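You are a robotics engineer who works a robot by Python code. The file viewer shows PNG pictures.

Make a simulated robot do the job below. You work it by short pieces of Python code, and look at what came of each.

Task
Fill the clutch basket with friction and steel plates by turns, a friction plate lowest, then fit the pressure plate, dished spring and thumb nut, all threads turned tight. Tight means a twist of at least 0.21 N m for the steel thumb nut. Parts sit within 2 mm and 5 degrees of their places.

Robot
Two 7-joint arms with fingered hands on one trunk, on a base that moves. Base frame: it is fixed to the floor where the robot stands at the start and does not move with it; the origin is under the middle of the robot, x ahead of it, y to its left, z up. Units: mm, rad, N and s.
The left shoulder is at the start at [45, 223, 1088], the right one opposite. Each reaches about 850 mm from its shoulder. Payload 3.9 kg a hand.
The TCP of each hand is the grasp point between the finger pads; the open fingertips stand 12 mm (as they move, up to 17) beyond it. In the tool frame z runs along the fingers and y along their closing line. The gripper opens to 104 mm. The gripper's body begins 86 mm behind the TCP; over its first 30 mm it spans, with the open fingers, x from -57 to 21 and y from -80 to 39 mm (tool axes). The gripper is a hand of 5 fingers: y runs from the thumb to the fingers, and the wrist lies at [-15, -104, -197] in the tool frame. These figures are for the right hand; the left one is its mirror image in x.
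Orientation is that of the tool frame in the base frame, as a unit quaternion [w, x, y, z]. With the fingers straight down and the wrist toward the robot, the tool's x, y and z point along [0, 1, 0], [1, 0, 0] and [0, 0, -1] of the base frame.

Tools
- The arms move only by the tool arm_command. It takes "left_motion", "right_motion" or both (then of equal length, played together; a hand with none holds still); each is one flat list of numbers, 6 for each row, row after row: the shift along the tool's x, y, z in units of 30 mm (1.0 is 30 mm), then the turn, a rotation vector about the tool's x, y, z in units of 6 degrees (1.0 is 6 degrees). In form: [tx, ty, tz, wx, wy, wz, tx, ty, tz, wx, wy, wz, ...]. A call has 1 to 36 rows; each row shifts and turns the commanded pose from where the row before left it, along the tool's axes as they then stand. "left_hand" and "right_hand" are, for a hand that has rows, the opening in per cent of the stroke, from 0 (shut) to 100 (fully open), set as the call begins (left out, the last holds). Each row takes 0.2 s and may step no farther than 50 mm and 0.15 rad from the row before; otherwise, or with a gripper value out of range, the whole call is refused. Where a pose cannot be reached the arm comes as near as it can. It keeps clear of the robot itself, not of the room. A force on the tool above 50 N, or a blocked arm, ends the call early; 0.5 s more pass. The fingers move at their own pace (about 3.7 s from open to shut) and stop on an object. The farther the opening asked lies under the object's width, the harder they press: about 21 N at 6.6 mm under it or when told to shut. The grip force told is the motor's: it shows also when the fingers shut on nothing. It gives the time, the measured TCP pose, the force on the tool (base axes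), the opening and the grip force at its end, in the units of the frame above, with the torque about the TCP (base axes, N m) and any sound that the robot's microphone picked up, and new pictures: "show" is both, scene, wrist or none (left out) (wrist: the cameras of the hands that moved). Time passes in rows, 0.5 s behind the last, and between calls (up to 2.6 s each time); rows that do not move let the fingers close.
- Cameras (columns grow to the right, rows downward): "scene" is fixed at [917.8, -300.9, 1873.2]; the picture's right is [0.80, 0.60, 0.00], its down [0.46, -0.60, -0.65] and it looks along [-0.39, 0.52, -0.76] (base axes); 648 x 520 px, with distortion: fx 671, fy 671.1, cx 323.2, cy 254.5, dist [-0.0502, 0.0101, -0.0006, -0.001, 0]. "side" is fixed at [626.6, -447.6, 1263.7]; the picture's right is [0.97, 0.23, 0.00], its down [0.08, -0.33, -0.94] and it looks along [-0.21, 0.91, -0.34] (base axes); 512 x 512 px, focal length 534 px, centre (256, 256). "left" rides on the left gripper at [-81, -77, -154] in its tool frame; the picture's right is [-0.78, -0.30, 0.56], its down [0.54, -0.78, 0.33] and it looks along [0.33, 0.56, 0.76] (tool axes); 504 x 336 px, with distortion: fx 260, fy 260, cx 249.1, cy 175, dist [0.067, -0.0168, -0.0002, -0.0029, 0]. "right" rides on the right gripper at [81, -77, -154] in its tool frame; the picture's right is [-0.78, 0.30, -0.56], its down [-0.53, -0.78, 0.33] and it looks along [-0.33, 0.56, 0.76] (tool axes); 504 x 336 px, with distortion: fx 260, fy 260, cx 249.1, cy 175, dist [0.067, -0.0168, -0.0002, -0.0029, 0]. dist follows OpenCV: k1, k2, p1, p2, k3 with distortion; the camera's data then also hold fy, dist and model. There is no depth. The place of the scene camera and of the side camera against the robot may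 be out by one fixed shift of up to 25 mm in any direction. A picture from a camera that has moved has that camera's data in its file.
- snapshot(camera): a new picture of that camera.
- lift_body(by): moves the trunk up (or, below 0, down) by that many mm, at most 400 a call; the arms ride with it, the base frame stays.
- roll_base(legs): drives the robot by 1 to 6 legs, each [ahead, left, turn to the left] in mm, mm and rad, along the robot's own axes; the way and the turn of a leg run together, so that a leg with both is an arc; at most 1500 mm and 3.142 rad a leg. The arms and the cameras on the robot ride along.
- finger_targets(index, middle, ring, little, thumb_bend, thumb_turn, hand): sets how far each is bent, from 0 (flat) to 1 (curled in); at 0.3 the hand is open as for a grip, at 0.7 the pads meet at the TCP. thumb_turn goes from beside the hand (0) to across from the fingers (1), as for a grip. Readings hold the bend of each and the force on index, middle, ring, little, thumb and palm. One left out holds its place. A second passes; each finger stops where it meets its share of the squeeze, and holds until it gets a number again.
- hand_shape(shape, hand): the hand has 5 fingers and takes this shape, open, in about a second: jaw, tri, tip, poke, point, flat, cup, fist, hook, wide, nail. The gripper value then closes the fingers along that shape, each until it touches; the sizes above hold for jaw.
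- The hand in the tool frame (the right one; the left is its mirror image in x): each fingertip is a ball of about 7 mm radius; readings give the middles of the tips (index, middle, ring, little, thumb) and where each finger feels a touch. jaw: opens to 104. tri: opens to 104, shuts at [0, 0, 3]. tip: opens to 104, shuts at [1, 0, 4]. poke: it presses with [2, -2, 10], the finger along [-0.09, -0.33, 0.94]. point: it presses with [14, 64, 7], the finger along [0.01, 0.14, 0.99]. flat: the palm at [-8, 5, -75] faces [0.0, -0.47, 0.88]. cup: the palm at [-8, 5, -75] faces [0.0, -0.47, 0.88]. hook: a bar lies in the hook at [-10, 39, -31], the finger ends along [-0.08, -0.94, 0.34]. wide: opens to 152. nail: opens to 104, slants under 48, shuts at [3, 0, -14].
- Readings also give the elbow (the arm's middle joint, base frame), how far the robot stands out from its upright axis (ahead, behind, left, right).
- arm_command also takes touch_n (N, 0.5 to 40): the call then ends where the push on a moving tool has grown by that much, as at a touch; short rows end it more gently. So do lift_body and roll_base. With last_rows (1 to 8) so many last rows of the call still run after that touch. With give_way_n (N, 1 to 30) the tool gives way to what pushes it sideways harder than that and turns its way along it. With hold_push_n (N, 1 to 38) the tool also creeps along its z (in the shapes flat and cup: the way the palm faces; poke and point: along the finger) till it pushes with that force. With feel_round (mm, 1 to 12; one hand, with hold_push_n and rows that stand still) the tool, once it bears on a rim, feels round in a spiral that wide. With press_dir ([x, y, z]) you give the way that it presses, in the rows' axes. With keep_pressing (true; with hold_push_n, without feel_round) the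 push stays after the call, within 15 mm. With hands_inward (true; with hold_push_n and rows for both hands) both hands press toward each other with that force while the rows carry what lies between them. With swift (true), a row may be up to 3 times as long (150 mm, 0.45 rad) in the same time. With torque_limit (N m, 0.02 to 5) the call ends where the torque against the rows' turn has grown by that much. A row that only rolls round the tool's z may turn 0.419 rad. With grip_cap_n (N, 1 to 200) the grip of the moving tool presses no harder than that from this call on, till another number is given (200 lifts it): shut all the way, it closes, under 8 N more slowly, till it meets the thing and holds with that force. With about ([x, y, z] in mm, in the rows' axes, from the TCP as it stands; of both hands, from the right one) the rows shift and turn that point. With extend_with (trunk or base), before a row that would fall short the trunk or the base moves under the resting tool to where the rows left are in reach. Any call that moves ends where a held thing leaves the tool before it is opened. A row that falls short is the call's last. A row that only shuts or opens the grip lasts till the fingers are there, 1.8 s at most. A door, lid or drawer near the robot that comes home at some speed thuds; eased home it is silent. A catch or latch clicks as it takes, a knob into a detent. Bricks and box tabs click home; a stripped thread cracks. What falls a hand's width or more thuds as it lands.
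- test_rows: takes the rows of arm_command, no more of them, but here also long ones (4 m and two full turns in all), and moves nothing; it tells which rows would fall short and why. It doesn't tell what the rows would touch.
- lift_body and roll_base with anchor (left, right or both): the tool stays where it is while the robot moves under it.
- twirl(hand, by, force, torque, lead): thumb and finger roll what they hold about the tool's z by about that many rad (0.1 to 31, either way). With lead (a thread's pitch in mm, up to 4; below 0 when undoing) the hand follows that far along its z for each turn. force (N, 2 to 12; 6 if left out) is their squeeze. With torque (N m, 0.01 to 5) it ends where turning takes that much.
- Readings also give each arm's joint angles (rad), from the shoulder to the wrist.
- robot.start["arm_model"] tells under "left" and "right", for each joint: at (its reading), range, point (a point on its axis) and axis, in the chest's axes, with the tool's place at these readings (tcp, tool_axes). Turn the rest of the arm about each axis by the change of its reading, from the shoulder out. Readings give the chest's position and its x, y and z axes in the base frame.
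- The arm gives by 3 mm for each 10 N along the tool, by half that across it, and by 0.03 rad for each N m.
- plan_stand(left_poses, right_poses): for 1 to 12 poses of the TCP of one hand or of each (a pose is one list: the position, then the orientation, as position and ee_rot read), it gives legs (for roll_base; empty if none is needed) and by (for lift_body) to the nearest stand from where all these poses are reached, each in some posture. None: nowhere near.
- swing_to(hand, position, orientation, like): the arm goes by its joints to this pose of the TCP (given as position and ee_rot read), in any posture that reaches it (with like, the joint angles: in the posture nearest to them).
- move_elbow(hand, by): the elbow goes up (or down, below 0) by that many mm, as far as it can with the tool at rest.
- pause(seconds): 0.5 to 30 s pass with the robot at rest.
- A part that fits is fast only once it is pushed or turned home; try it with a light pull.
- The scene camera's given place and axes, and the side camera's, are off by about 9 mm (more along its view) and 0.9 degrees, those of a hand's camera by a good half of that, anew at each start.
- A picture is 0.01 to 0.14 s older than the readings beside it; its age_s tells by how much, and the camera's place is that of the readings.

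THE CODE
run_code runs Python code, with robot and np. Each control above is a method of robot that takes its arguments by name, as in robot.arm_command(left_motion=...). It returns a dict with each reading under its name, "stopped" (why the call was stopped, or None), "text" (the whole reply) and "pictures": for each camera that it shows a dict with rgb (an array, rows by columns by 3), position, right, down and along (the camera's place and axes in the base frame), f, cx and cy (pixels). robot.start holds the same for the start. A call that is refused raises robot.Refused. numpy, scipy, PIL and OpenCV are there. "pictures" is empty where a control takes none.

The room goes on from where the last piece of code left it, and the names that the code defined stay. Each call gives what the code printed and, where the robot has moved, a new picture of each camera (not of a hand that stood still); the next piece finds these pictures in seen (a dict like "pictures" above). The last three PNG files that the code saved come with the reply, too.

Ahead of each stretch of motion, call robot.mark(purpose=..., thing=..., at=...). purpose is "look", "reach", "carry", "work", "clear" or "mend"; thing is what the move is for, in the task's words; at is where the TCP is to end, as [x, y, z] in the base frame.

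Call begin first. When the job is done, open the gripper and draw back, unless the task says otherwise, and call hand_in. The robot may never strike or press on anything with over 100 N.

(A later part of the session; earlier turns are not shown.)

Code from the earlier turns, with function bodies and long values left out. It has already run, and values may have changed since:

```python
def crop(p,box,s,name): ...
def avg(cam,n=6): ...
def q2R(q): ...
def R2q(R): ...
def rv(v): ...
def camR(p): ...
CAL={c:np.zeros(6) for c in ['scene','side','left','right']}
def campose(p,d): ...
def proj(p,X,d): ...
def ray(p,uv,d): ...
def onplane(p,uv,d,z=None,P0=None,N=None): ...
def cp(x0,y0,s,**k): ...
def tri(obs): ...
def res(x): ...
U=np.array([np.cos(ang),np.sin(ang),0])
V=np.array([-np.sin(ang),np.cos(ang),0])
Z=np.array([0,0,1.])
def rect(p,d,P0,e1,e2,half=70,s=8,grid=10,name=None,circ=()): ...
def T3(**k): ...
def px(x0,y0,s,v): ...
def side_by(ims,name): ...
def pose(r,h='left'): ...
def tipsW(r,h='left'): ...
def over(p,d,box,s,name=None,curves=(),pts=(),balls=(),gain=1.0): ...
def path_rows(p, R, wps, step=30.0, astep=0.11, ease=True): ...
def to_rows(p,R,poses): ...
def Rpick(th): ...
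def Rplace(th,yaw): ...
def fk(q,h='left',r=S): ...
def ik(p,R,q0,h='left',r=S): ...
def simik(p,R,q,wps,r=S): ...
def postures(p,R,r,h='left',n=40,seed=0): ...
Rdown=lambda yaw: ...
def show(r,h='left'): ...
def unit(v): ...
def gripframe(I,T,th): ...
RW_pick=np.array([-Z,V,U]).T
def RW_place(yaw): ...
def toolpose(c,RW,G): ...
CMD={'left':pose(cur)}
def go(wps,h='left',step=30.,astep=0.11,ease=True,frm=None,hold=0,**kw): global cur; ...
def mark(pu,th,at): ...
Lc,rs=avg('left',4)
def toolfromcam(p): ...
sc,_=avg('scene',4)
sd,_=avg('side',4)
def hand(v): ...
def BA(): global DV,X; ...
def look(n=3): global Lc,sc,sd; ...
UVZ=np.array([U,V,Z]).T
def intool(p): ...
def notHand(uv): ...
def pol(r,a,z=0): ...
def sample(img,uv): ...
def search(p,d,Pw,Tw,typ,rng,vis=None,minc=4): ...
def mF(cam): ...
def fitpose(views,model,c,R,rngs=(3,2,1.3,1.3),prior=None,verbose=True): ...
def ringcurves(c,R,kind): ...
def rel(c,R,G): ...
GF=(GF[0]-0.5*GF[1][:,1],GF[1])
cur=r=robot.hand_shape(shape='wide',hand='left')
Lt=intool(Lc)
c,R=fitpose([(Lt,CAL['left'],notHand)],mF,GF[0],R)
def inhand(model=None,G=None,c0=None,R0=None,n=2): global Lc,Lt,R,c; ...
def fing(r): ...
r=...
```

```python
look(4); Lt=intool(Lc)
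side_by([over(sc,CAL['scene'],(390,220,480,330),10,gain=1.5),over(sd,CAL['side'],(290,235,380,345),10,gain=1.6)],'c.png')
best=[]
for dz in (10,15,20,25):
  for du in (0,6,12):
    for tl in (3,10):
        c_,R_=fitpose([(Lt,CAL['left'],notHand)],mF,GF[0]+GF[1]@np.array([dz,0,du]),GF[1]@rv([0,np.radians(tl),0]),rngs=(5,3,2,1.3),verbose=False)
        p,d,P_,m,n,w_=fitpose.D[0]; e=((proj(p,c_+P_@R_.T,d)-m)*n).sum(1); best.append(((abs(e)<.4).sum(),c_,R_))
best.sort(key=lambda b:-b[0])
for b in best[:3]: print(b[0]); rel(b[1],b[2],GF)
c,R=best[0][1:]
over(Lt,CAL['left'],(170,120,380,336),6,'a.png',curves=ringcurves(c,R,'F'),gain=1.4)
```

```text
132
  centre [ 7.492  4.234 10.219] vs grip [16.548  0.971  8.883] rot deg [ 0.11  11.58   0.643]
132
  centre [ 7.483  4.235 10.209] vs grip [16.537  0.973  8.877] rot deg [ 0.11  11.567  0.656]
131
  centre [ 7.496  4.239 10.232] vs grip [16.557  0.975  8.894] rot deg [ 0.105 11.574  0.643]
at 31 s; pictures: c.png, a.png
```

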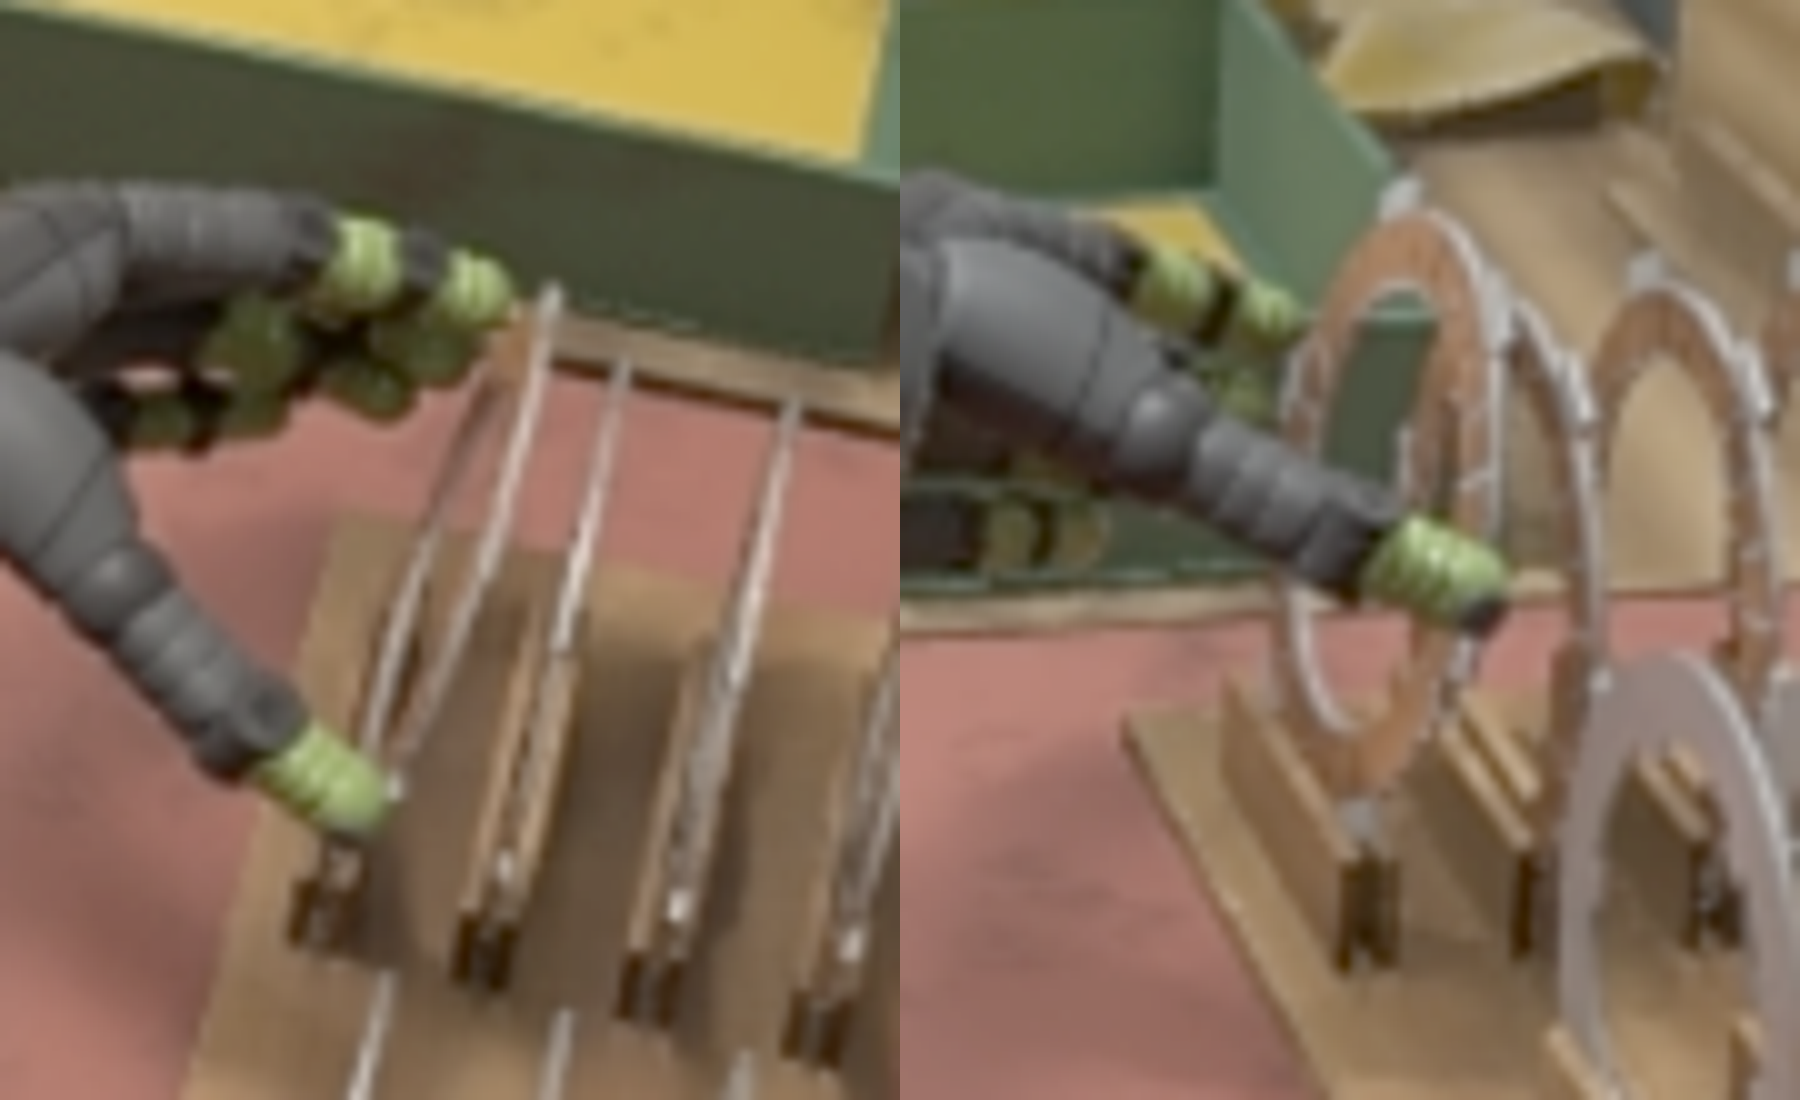

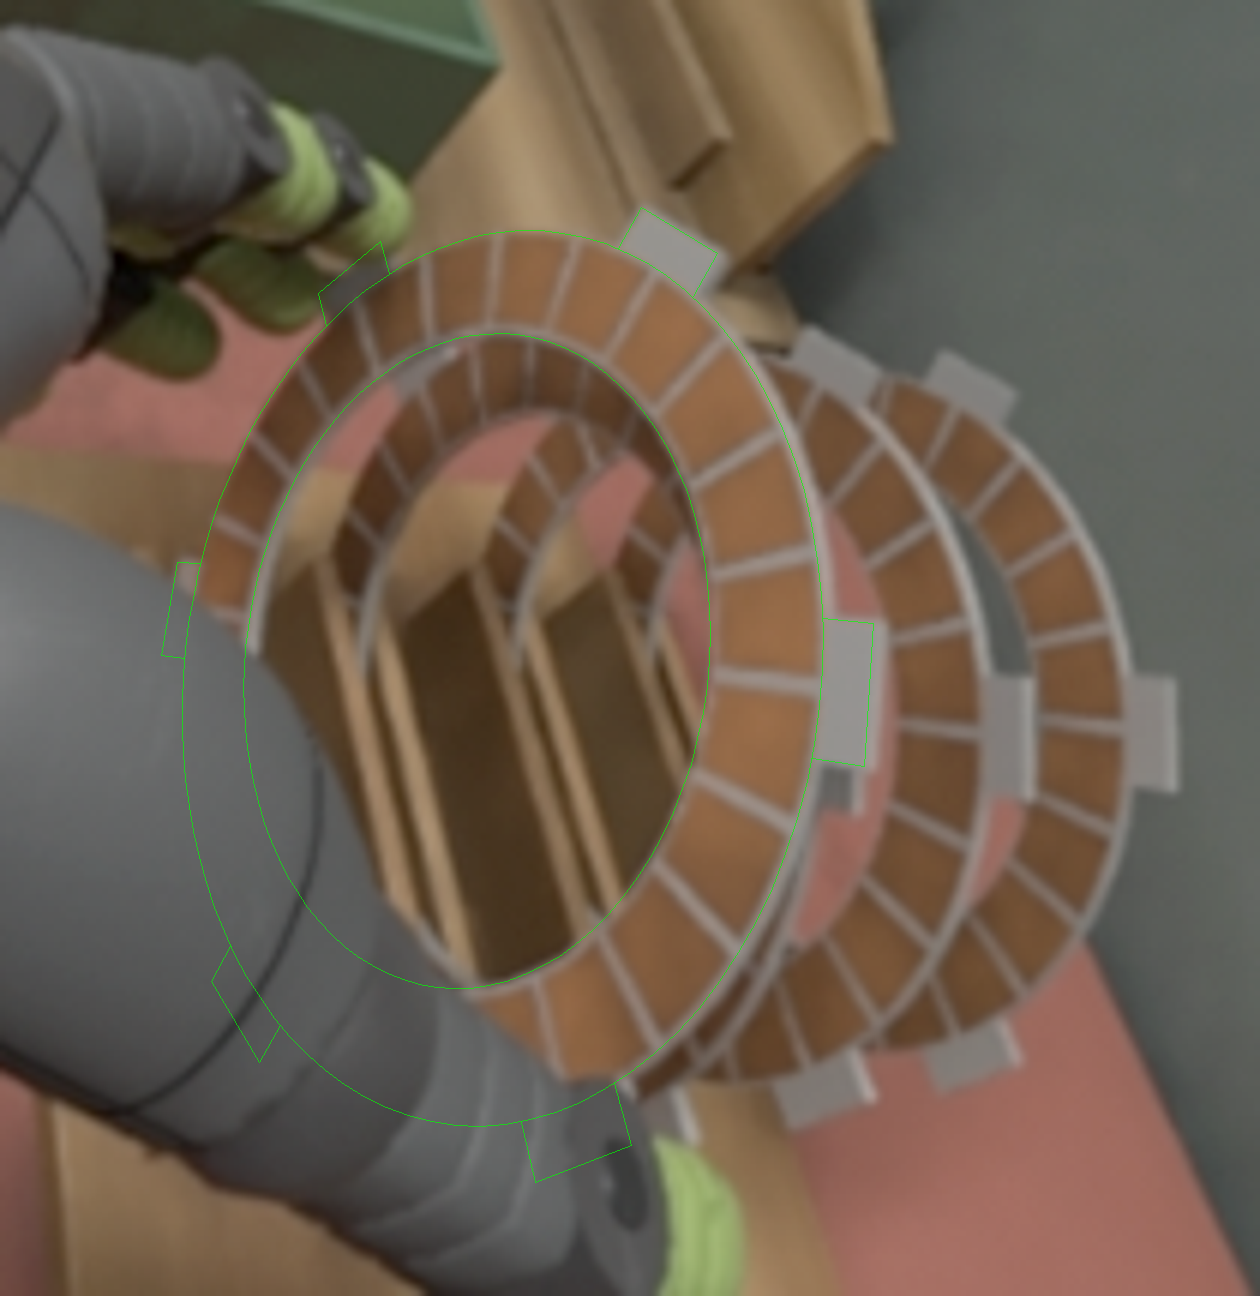

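```python
tgt=np.array([-2.8,1.0,-8.8]); Rc=CMD['left'][1]
w=(CMD['left'][0]+Rc@(c-tgt),Rc)
mark('mend','friction plate',w[0])
r=go([(CMD['left'][0]-6*Z,Rc)],hold=3,left_hand=86); fing(r)
r=go([w],step=5,hold=1); inhand(c0=tgt)
if np.linalg.norm(c-tgt)<2:
    r=go([w],hold=8,left_hand=74,grip_cap_n=6); fing(r); inhand(); Lg1=Lc
    r=go([(CMD['left'][0]-4*U+0.7*Z,Rc)],step=2,hold=3); fing(r); inhand(R0=R@rv([0,-np.radians(4),0])); Lg2=Lc
    side_by([over(intool(q),CAL['left'],(185,115,265,195),10,gain=1.6) for q in (Lg1,Lg2)],'a.png')
```

```text
t 31.5 stop None pos [581.6 443.5 885.6] err [ 0.7 -0.7 -0.4] deg [-0.09 -0.02 -0.06] F [0.34, 0.11, -0.4] elbow [142.4, 280.3, 905.8]
  * left joints allow a turn about the tool's z of [3.84, -3.84]
  w 130.3 ff [0.0, 0.0, 0.1, 0.0, 0.1, 0.0] tips [[-5.7, 71.4, -6.2], [11.0, 72.2, -4.0], [0.0, -73.2, -6.4]] touch None tq [0.01, -0.01, -0.03]
t 33.1 stop None pos [591.9 451.  874.2] err [-0.978 -0.421 -0.993] deg [-0.01 -0.1  -0.17] F [0.2, -0.6, -0.7] elbow [154.4, 284.8, 908.8]
  * left joints allow a turn about the tool's z of [3.84, -3.84]
  n [126] med res px 0.1
  centre [-3.303  1.097 -7.464] vs grip [-0.236 -1.39  -3.437] rot deg [ 0.135 11.576  0.578]
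t 36.0 stop None pos [592.2 450.5 874.6] err [-0.678 -0.921 -0.593] deg [-0.03 -0.17  0.1 ] F [0.12, -1.02, 0.17] elbow [154.4, 284.8, 908.8]
  * left_touch [[-6.6, 62.3, -6.7], None, None, None, [-1.1, -56.2, -5.7]]
  * left joints allow a turn about the tool's z of [3.84, -3.84]
  w 114.9 ff [4.0, 0.0, 0.1, 0.1, 5.7, 0.0] tips [[-6.4, 69.5, -2.5], [10.3, 60.0, 1.8], [0.1, -61.5, -0.7]] touch [[-6.6, 62.3, -6.7], None, None, None, [-1.1, -56.2, -5.7]] tq [-0.04, -0.02, 0.0]
  n [128] med res px 0.1
  centre [-3.53   2.95  -5.664] vs grip [ 0.332  0.458 -1.708] rot deg [ 0.076 13.575 -0.399]
t 37.9 stop None pos [589.3 450.3 875.2] err [ 0.152  0.322 -0.693] deg [ 0.02 -0.09 -0.01] F [0.22, -0.27, -0.03] elbow [151.7, 284.3, 909.6]
  * left_touch [[-7.1, 62.8, -6.8], [9.4, 54.2, 0.7], None, None, [-0.3, -56.5, -6.4]]
  * left joints allow a turn about the tool's z of [3.84, -3.84]
  w 114.1 ff [4.1, 0.3, 0.0, 0.0, 4.5, 0.0] tips [[-6.5, 69.4, -2.8], [10.3, 60.0, 1.8], [0.6, -61.9, 0.6]] touch [[-7.1, 62.8, -6.8], [9.4, 54.2, 0.7], None, None, [-0.3, -56.5, -6.4]] tq [-0.02, -0.03, -0.01]
  n [128] med res px 0.11
  centre [-3.232  2.805 -5.15 ] vs grip [ 0.792  0.292 -1.341] rot deg [ 0.07  10.971  0.851]
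at 38 s; pictures: scene, left, side, a.png
```

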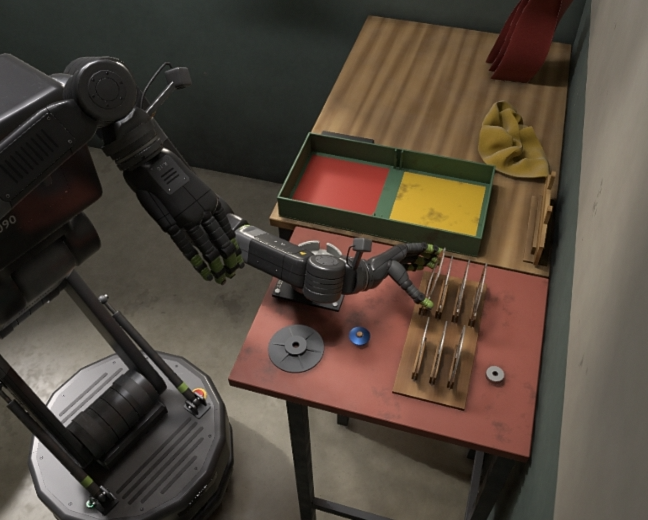

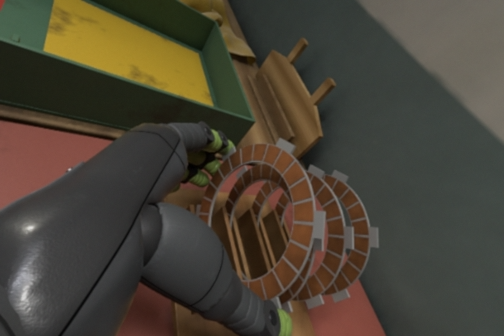

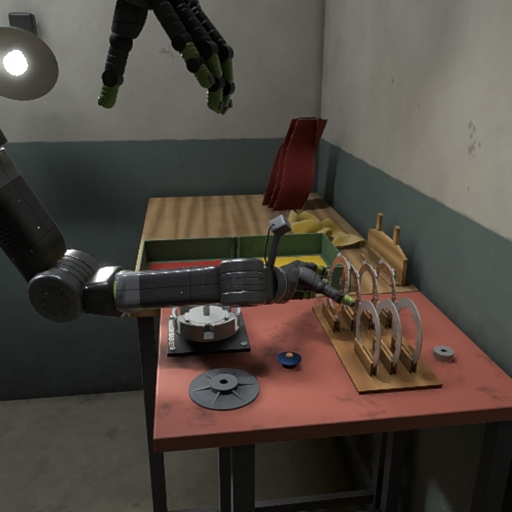

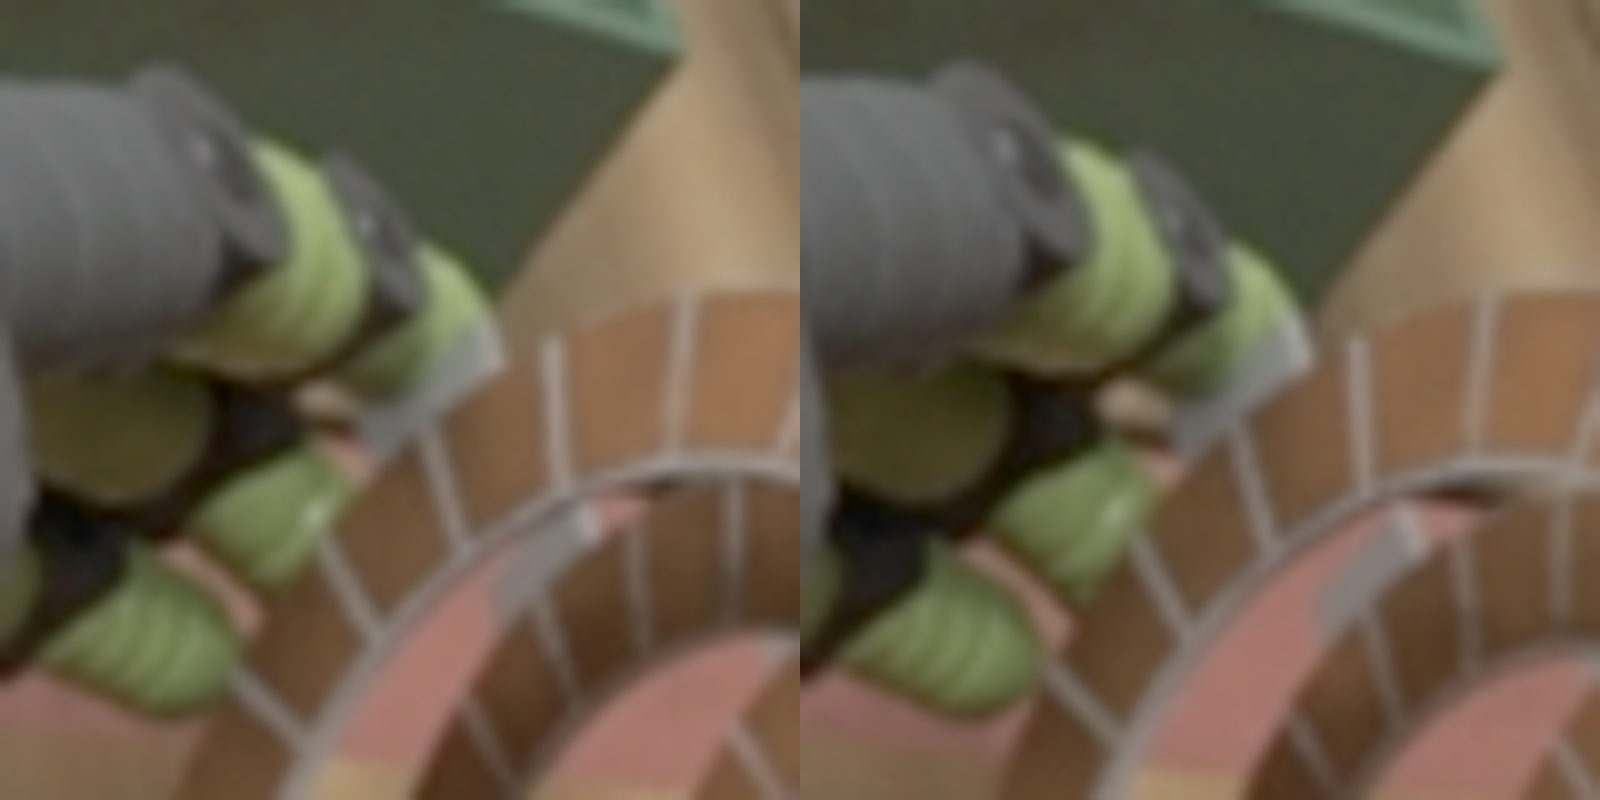

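```python
mark('mend','friction plate',CMD['left'][0]-10*U)
r=go([(CMD['left'][0]-5*U+0.3*Z,Rc)],step=2.5,hold=2); fing(r); inhand(R0=R@rv([0,-np.radians(4.5),0])); Lg3=Lc
if c[2]<-4:
    r=go([(CMD['left'][0]-5*U-1*Z,Rc)],step=2.5,hold=2); fing(r); inhand(R0=R@rv([0,-np.radians(4.5),0])); Lg4=Lc
side_by([over(intool(q),CAL['left'],(185,115,265,195),10,gain=1.6) for q in (Lg3,Lc)],'a.png')
```

```text
t 39.8 stop None pos [585.7 447.9 876. ] err [ 1.215 -0.274 -0.193] deg [0. 0. 0.] F [-0.14, 0.16, 0.31] elbow [146.6, 281.4, 905.9]
  * left_touch [[-6.1, 63.3, -6.9], [11.4, 54.2, 0.7], None, None, [-1.2, -54.6, -6.4]]
  * left joints allow a turn about the tool's z of [3.84, -3.84]
  w 115.4 ff [4.8, 0.6, 0.1, 0.1, 5.5, 0.0] tips [[-6.0, 69.9, -3.5], [11.6, 59.6, 4.0], [-0.9, -62.1, -0.2]] touch [[-6.1, 63.3, -6.9], [11.4, 54.2, 0.7], None, None, [-1.2, -54.6, -6.4]] tq [0.01, 0.02, -0.01]
  n [129] med res px 0.11
  centre [-3.302  2.994 -5.312] vs grip [ 0.678  0.486 -1.468] rot deg [-0.337  5.26   0.126]
t 41.8 stop None pos [579.3 446.5 874.3] err [-0.521  0.13  -0.893] deg [0. 0. 0.] F [0.1, 0.32, -0.17] elbow [140.8, 278.6, 905.2]
  * left_touch [[-6.6, 62.8, -5.6], None, None, None, [-0.6, -55.9, -6.0]]
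  * left joints allow a turn about the tool's z of [3.84, -3.84]
  w 113.1 ff [2.3, 0.0, 0.0, 0.0, 2.4, 0.0] tips [[-6.3, 69.2, -2.3], [11.6, 59.6, 4.0], [0.3, -63.0, -1.5]] touch [[-6.6, 62.8, -5.6], None, None, None, [-0.6, -55.9, -6.0]] tq [-0.03, 0.04, 0.0]
  n [136] med res px 0.13
  centre [-3.652  2.235 -4.36 ] vs grip [ 0.667 -0.259 -0.444] rot deg [0.415 0.874 0.219]
at 42 s; pictures: scene, left, side, a.png
```

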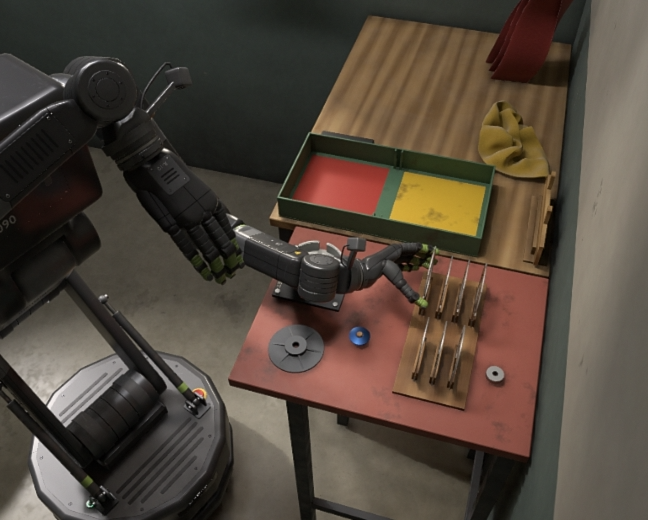

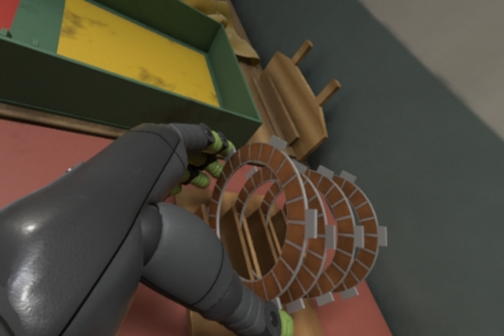

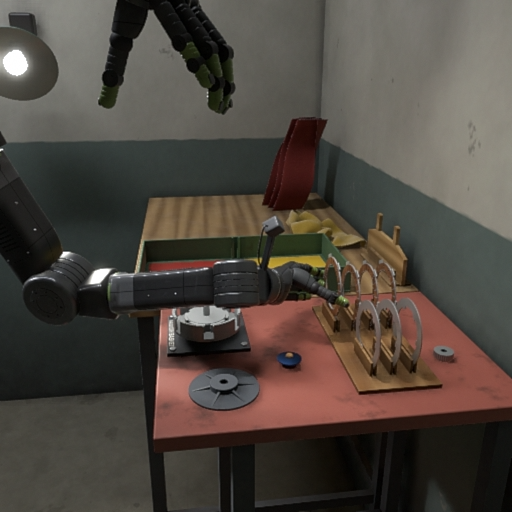

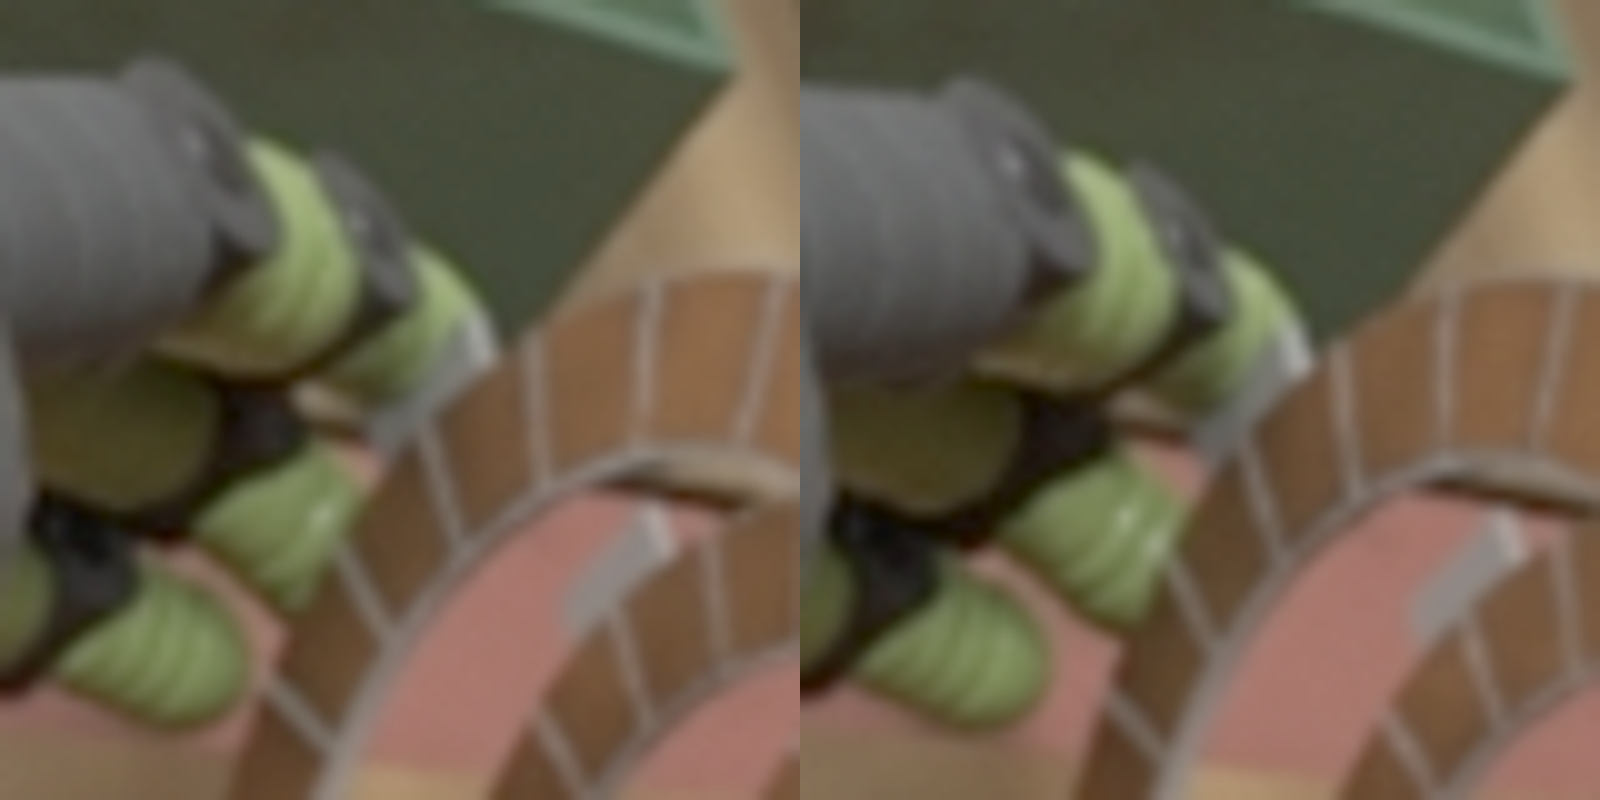

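```python
mark('mend','friction plate',CMD['left'][0]-13*Z)
r=go([(CMD['left'][0]-13*Z,Rc)],step=5,hold=6,left_hand=55,grip_cap_n=6); fing(r); inhand(); Lg5=Lc; print(r['left_bend'],r['left_fingertips'])
cur=r=robot.pause(seconds=2); fing(r); print(r['left_mean force']); inhand(); print(r['left_bend'],r['left_fingertips'])
side_by([over(intool(q),CAL['left'],(185,115,265,195),10,gain=1.6) for q in (Lg5,Lc)],'a.png')
```

```text
t 44.1 stop None pos [578.6 446.8 861.2] err [-1.221  0.43  -0.993] deg [0. 0. 0.] F [-0.3, -0.09, 0.21] elbow [139.3, 281.2, 904.4]
  * left_touch [[-6.5, 62.5, -4.4], [10.0, 54.3, 2.9], None, None, [0.3, -55.7, -3.1]]
  * left joints allow a turn about the tool's z of [4.014, -3.84]
  w 111.6 ff [5.1, 1.3, 0.0, 0.0, 6.0, 0.0] tips [[-6.1, 67.9, -2.4], [11.4, 60.1, 3.0], [0.9, -62.6, 0.7]] touch [[-6.5, 62.5, -4.4], [10.0, 54.3, 2.9], None, None, [0.3, -55.7, -3.1]] tq [0.02, 0.02, -0.01]
  n [136] med res px 0.13
  centre [-3.76   2.793 -3.04 ] vs grip [1.092 0.293 0.813] rot deg [0.156 2.686 0.667]
[0.25, 0.3, 0.31, 0.32, 0.37, 0.97] [[-6.1, 67.9, -2.4], [11.4, 60.1, 3.0], [26.4, 57.0, 0.6], [42.4, 55.9, -18.0], [0.9, -62.6, 0.7]]
  w 110.8 ff [5.0, 1.9, 0.0, 0.0, 6.3, 0.0] tips [[-6.6, 69.4, -2.3], [11.4, 60.1, 3.0], [0.9, -62.6, 0.7]] touch [[-5.7, 64.1, -3.8], [9.9, 53.6, 3.9], None, None, [0.1, -55.2, -4.6]] tq [-0.02, -0.01, 0.06]
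[-0.38, -0.08, 0.14]
  n [132] med res px 0.14
  centre [-3.801  3.122 -2.966] vs grip [1.101 0.623 0.893] rot deg [0.204 2.629 0.334]
[0.25, 0.3, 0.31, 0.32, 0.38, 0.97] [[-6.6, 69.4, -2.3], [11.4, 60.1, 3.0], [26.4, 57.0, 0.6], [42.4, 55.9, -18.0], [0.9, -62.6, 0.7]]
at 46 s; pictures: scene, left, side, a.png
```

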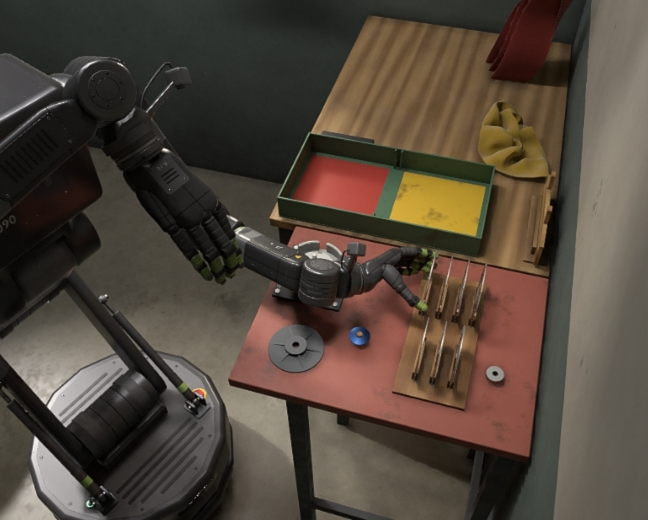

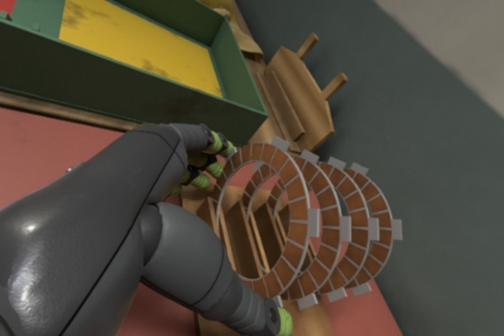

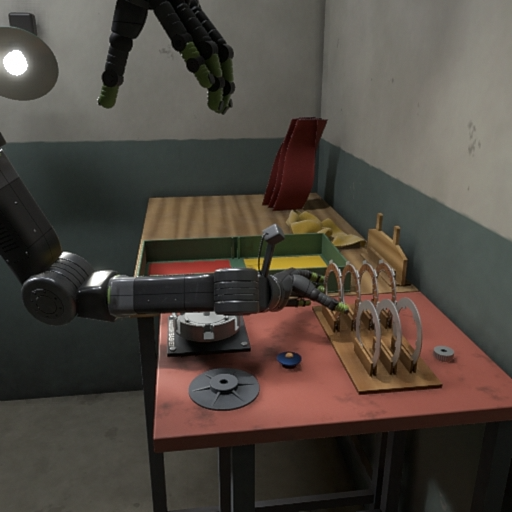

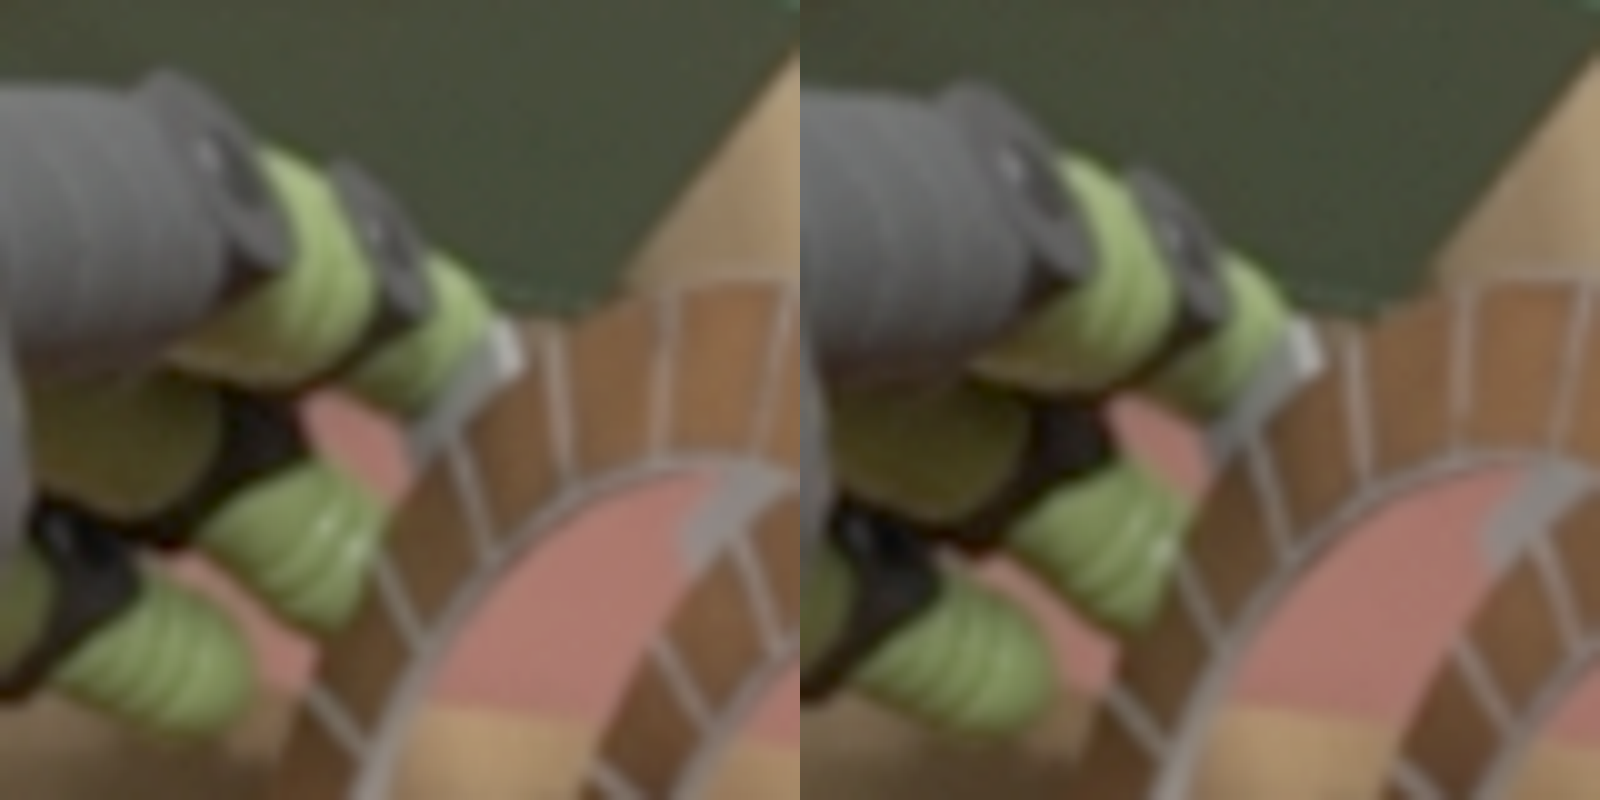

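```python
mark('mend','friction plate',CMD['left'][0]-7*Z)
r=go([(CMD['left'][0]-7*Z,Rc)],step=2.5,hold=3); fing(r); inhand(c0=c-2*GF[1][:,0])
cur=r=robot.pause(seconds=1.5); fing(r); print(r['left_mean force']); inhand()
over(Lt,CAL['left'],(185,115,265,195),10,'a.png',gain=1.6)
```

```text
t 47.9 stop None pos [578.7 447.  855.4] err [-1.121  0.63   0.207] deg [ 0.18 -0.28  0.24] F [-1.33, -0.52, 2.74] elbow [140.0, 277.1, 903.4]
  * left_touch [[-7.0, 64.0, -4.3], [10.3, 53.6, 2.7], None, None, [-1.0, -55.1, -2.9]]
  * left joints allow a turn about the tool's z of [4.014, -3.84]
  w 110.7 ff [5.0, 1.5, 0.0, 0.0, 5.3, 0.1] tips [[-6.8, 68.7, -3.1], [11.2, 59.0, 3.9], [-0.5, -62.2, 0.5]] touch [[-7.0, 64.0, -4.3], [10.3, 53.6, 2.7], None, None, [-1.0, -55.1, -2.9]] tq [0.04, 0.02, 0.01]
  n [133] med res px 0.13
  centre [-5.906  3.236 -3.442] vs grip [-1.02   0.863  1.236] rot deg [ 0.165  2.696 -0.21 ]
  w 110.7 ff [5.0, 1.4, 0.0, 0.0, 5.2, 0.0] tips [[-6.8, 68.7, -3.1], [11.2, 59.0, 3.9], [-0.5, -62.2, 0.5]] touch [[-7.0, 63.8, -4.5], [10.4, 54.5, 2.8], None, None, [-1.1, -54.5, -3.0]] tq [0.03, 0.0, 0.04]
[-1.87, 0.8, 2.23]
  n [137] med res px 0.13
  centre [-6.48   3.154 -3.491] vs grip [-1.574  0.814  1.406] rot deg [ 0.04   2.67  -0.237]
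at 49 s; pictures: scene, left, side, a.png
```

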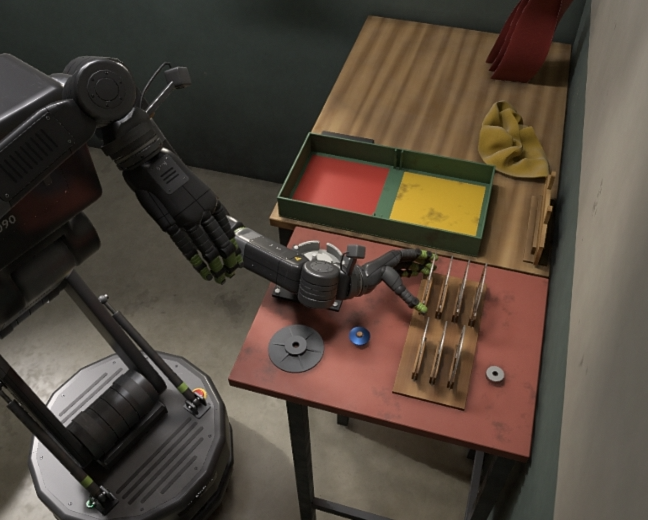

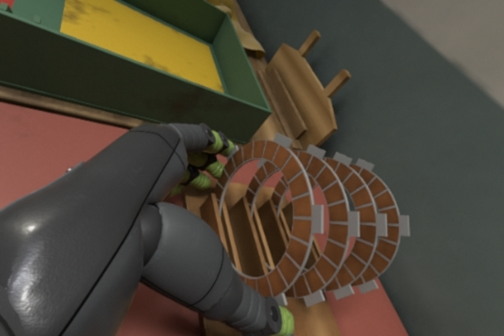

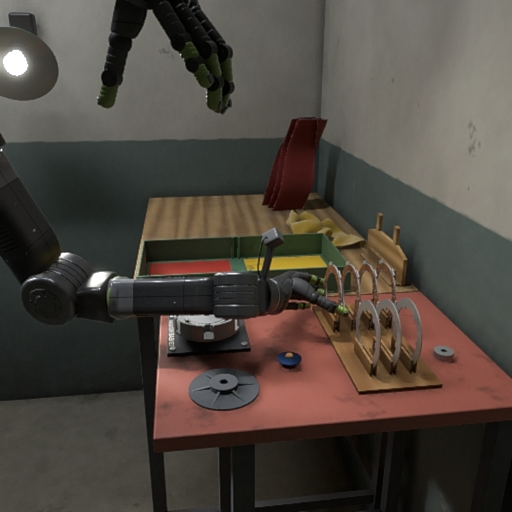

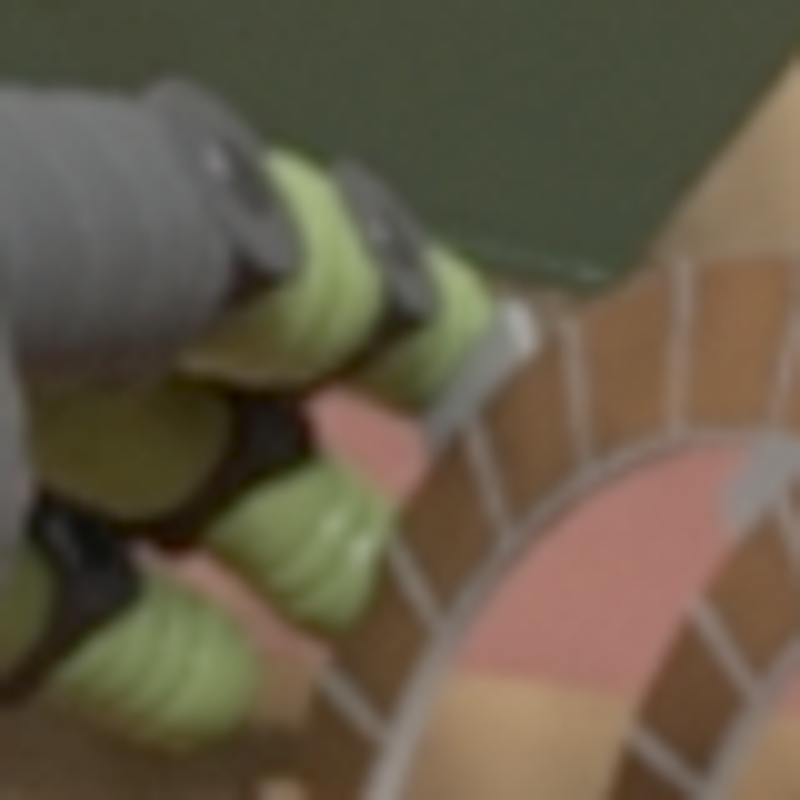

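```python
pc,Rc=CMD['left']; cw=pc+Rc@c+0.3*Z; print('plate',cw@UVZ)
TH=17
GF=gripframe((-6.3,62.5,-12.3),(-0.4,-56.5,-12.3),TH); GF=(np.array([-3.35,2.0,-12.3]),GF[1])
w=toolpose(cw,RW_pick,GF)
print((w[0]+np.array([[43.4,68,-27],[42.4,56,-18],[50,20,-70],[50,-30,-120],[15,-104,-197]])@w[1].T)@UVZ)
mark('mend','friction plate',w[0])
r=go([(pc+1.5*Z,Rc)],hold=3,left_hand=85); fing(r)
r=go([w],step=3,astep=0.035,touch_n=4,hold=1); inhand(c0=GF[0],R0=GF[1]@rv([0,.04,0]))
if not r['stopped']:
    r=go([w],hold=9,left_hand=55,grip_cap_n=6); fing(r); inhand(); Lg1=Lc
    r=go([(w[0]-3.5*U,w[1])],step=2,hold=3); fing(r); inhand(R0=GF[1])
    side_by([over(intool(q),CAL['left'],(185,115,265,195),10,gain=1.6) for q in (Lg1,Lc)],'a.png')
```

```text
plate [700.956 210.665 862.609]
[[672.306 274.269 819.119]
 [681.379 262.333 818.014]
 [629.949 226.001 827.646]
 [582.852 176.063 844.616]
 [520.488 103.887 904.041]]
t 50.6 stop None pos [580.4 446.  855.9] err [ 0.579 -0.37  -0.793] deg [0. 0. 0.] F [-0.49, -0.07, 0.01] elbow [137.5, 276.9, 904.5]
  * left joints allow a turn about the tool's z of [4.014, -3.84]
  w 128.2 ff [0.0, 0.1, 0.0, 0.0, 0.0, 0.0] tips [[-5.7, 74.6, -6.5], [11.4, 71.7, -2.3], [1.5, -71.9, -4.7]] touch None tq [0.0, -0.01, 0.0]
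t 52.2 stop None pos [590.4 450.7 855.7] err [ 1.804 -0.572 -0.212] deg [ 0.08  0.11 -0.08] F [-0.9, -0.2, -0.3] elbow [144.0, 280.3, 906.7]
  * left joints allow a turn about the tool's z of [6.283, -3.84]
  n [107] med res px 0.13
  centre [ -4.101   2.311 -14.339] vs grip [-1.298  0.348 -1.735] rot deg [ 0.142  2.229 -0.249]
t 55.0 stop None pos [586.3 451.1 857. ] err [-2.296 -0.172  1.088] deg [ 0.15 -0.11  0.1 ] F [-4.45, -2.55, 0.29] elbow [144.2, 280.2, 905.0]
  * left_touch [[-7.0, 62.0, -11.1], None, None, None, [-0.9, -56.5, -11.3]]
  * left joints allow a turn about the tool's z of [6.283, -3.84]
  w 104.3 ff [11.2, 0.0, 0.1, 0.0, 12.3, 0.1] tips [[-6.6, 70.8, -2.8], [10.5, 58.5, 4.0], [0.9, -66.4, -1.7]] touch [[-7.0, 62.0, -11.1], None, None, None, [-0.9, -56.5, -11.3]] tq [0.07, -0.02, 0.05]
  n [101] med res px 0.12
  centre [-4.17   1.763 -9.9  ] vs grip [-0.094 -0.196  2.538] rot deg [ 0.111  3.23  -0.149]
t 56.1 stop None pos [585.6 449.  855.9] err [ 0.268 -1.009 -0.012] deg [-0.06 -0.24  0.21] F [-2.83, -2.91, 0.39] elbow [138.9, 282.1, 903.9]
  * left_touch [[-5.4, 61.7, -9.0], None, None, None, [-0.7, -57.5, -9.1]]
  * left joints allow a turn about the tool's z of [6.283, -3.84]
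  w 106.4 ff [8.8, 0.0, 0.0, 0.1, 10.3, 0.0] tips [[-6.2, 70.3, -1.8], [10.5, 58.5, 4.0], [0.8, -65.3, -1.2]] touch [[-5.4, 61.7, -9.0], None, None, None, [-0.7, -57.5, -9.1]] tq [0.01, -0.03, 0.07]
  n [104] med res px 0.13
  centre [-2.808  4.214 -4.512] vs grip [2.897 2.184 7.259] rot deg [ 0.06   2.921 -0.113]
at 56 s; pictures: scene, left, side, a.png
```

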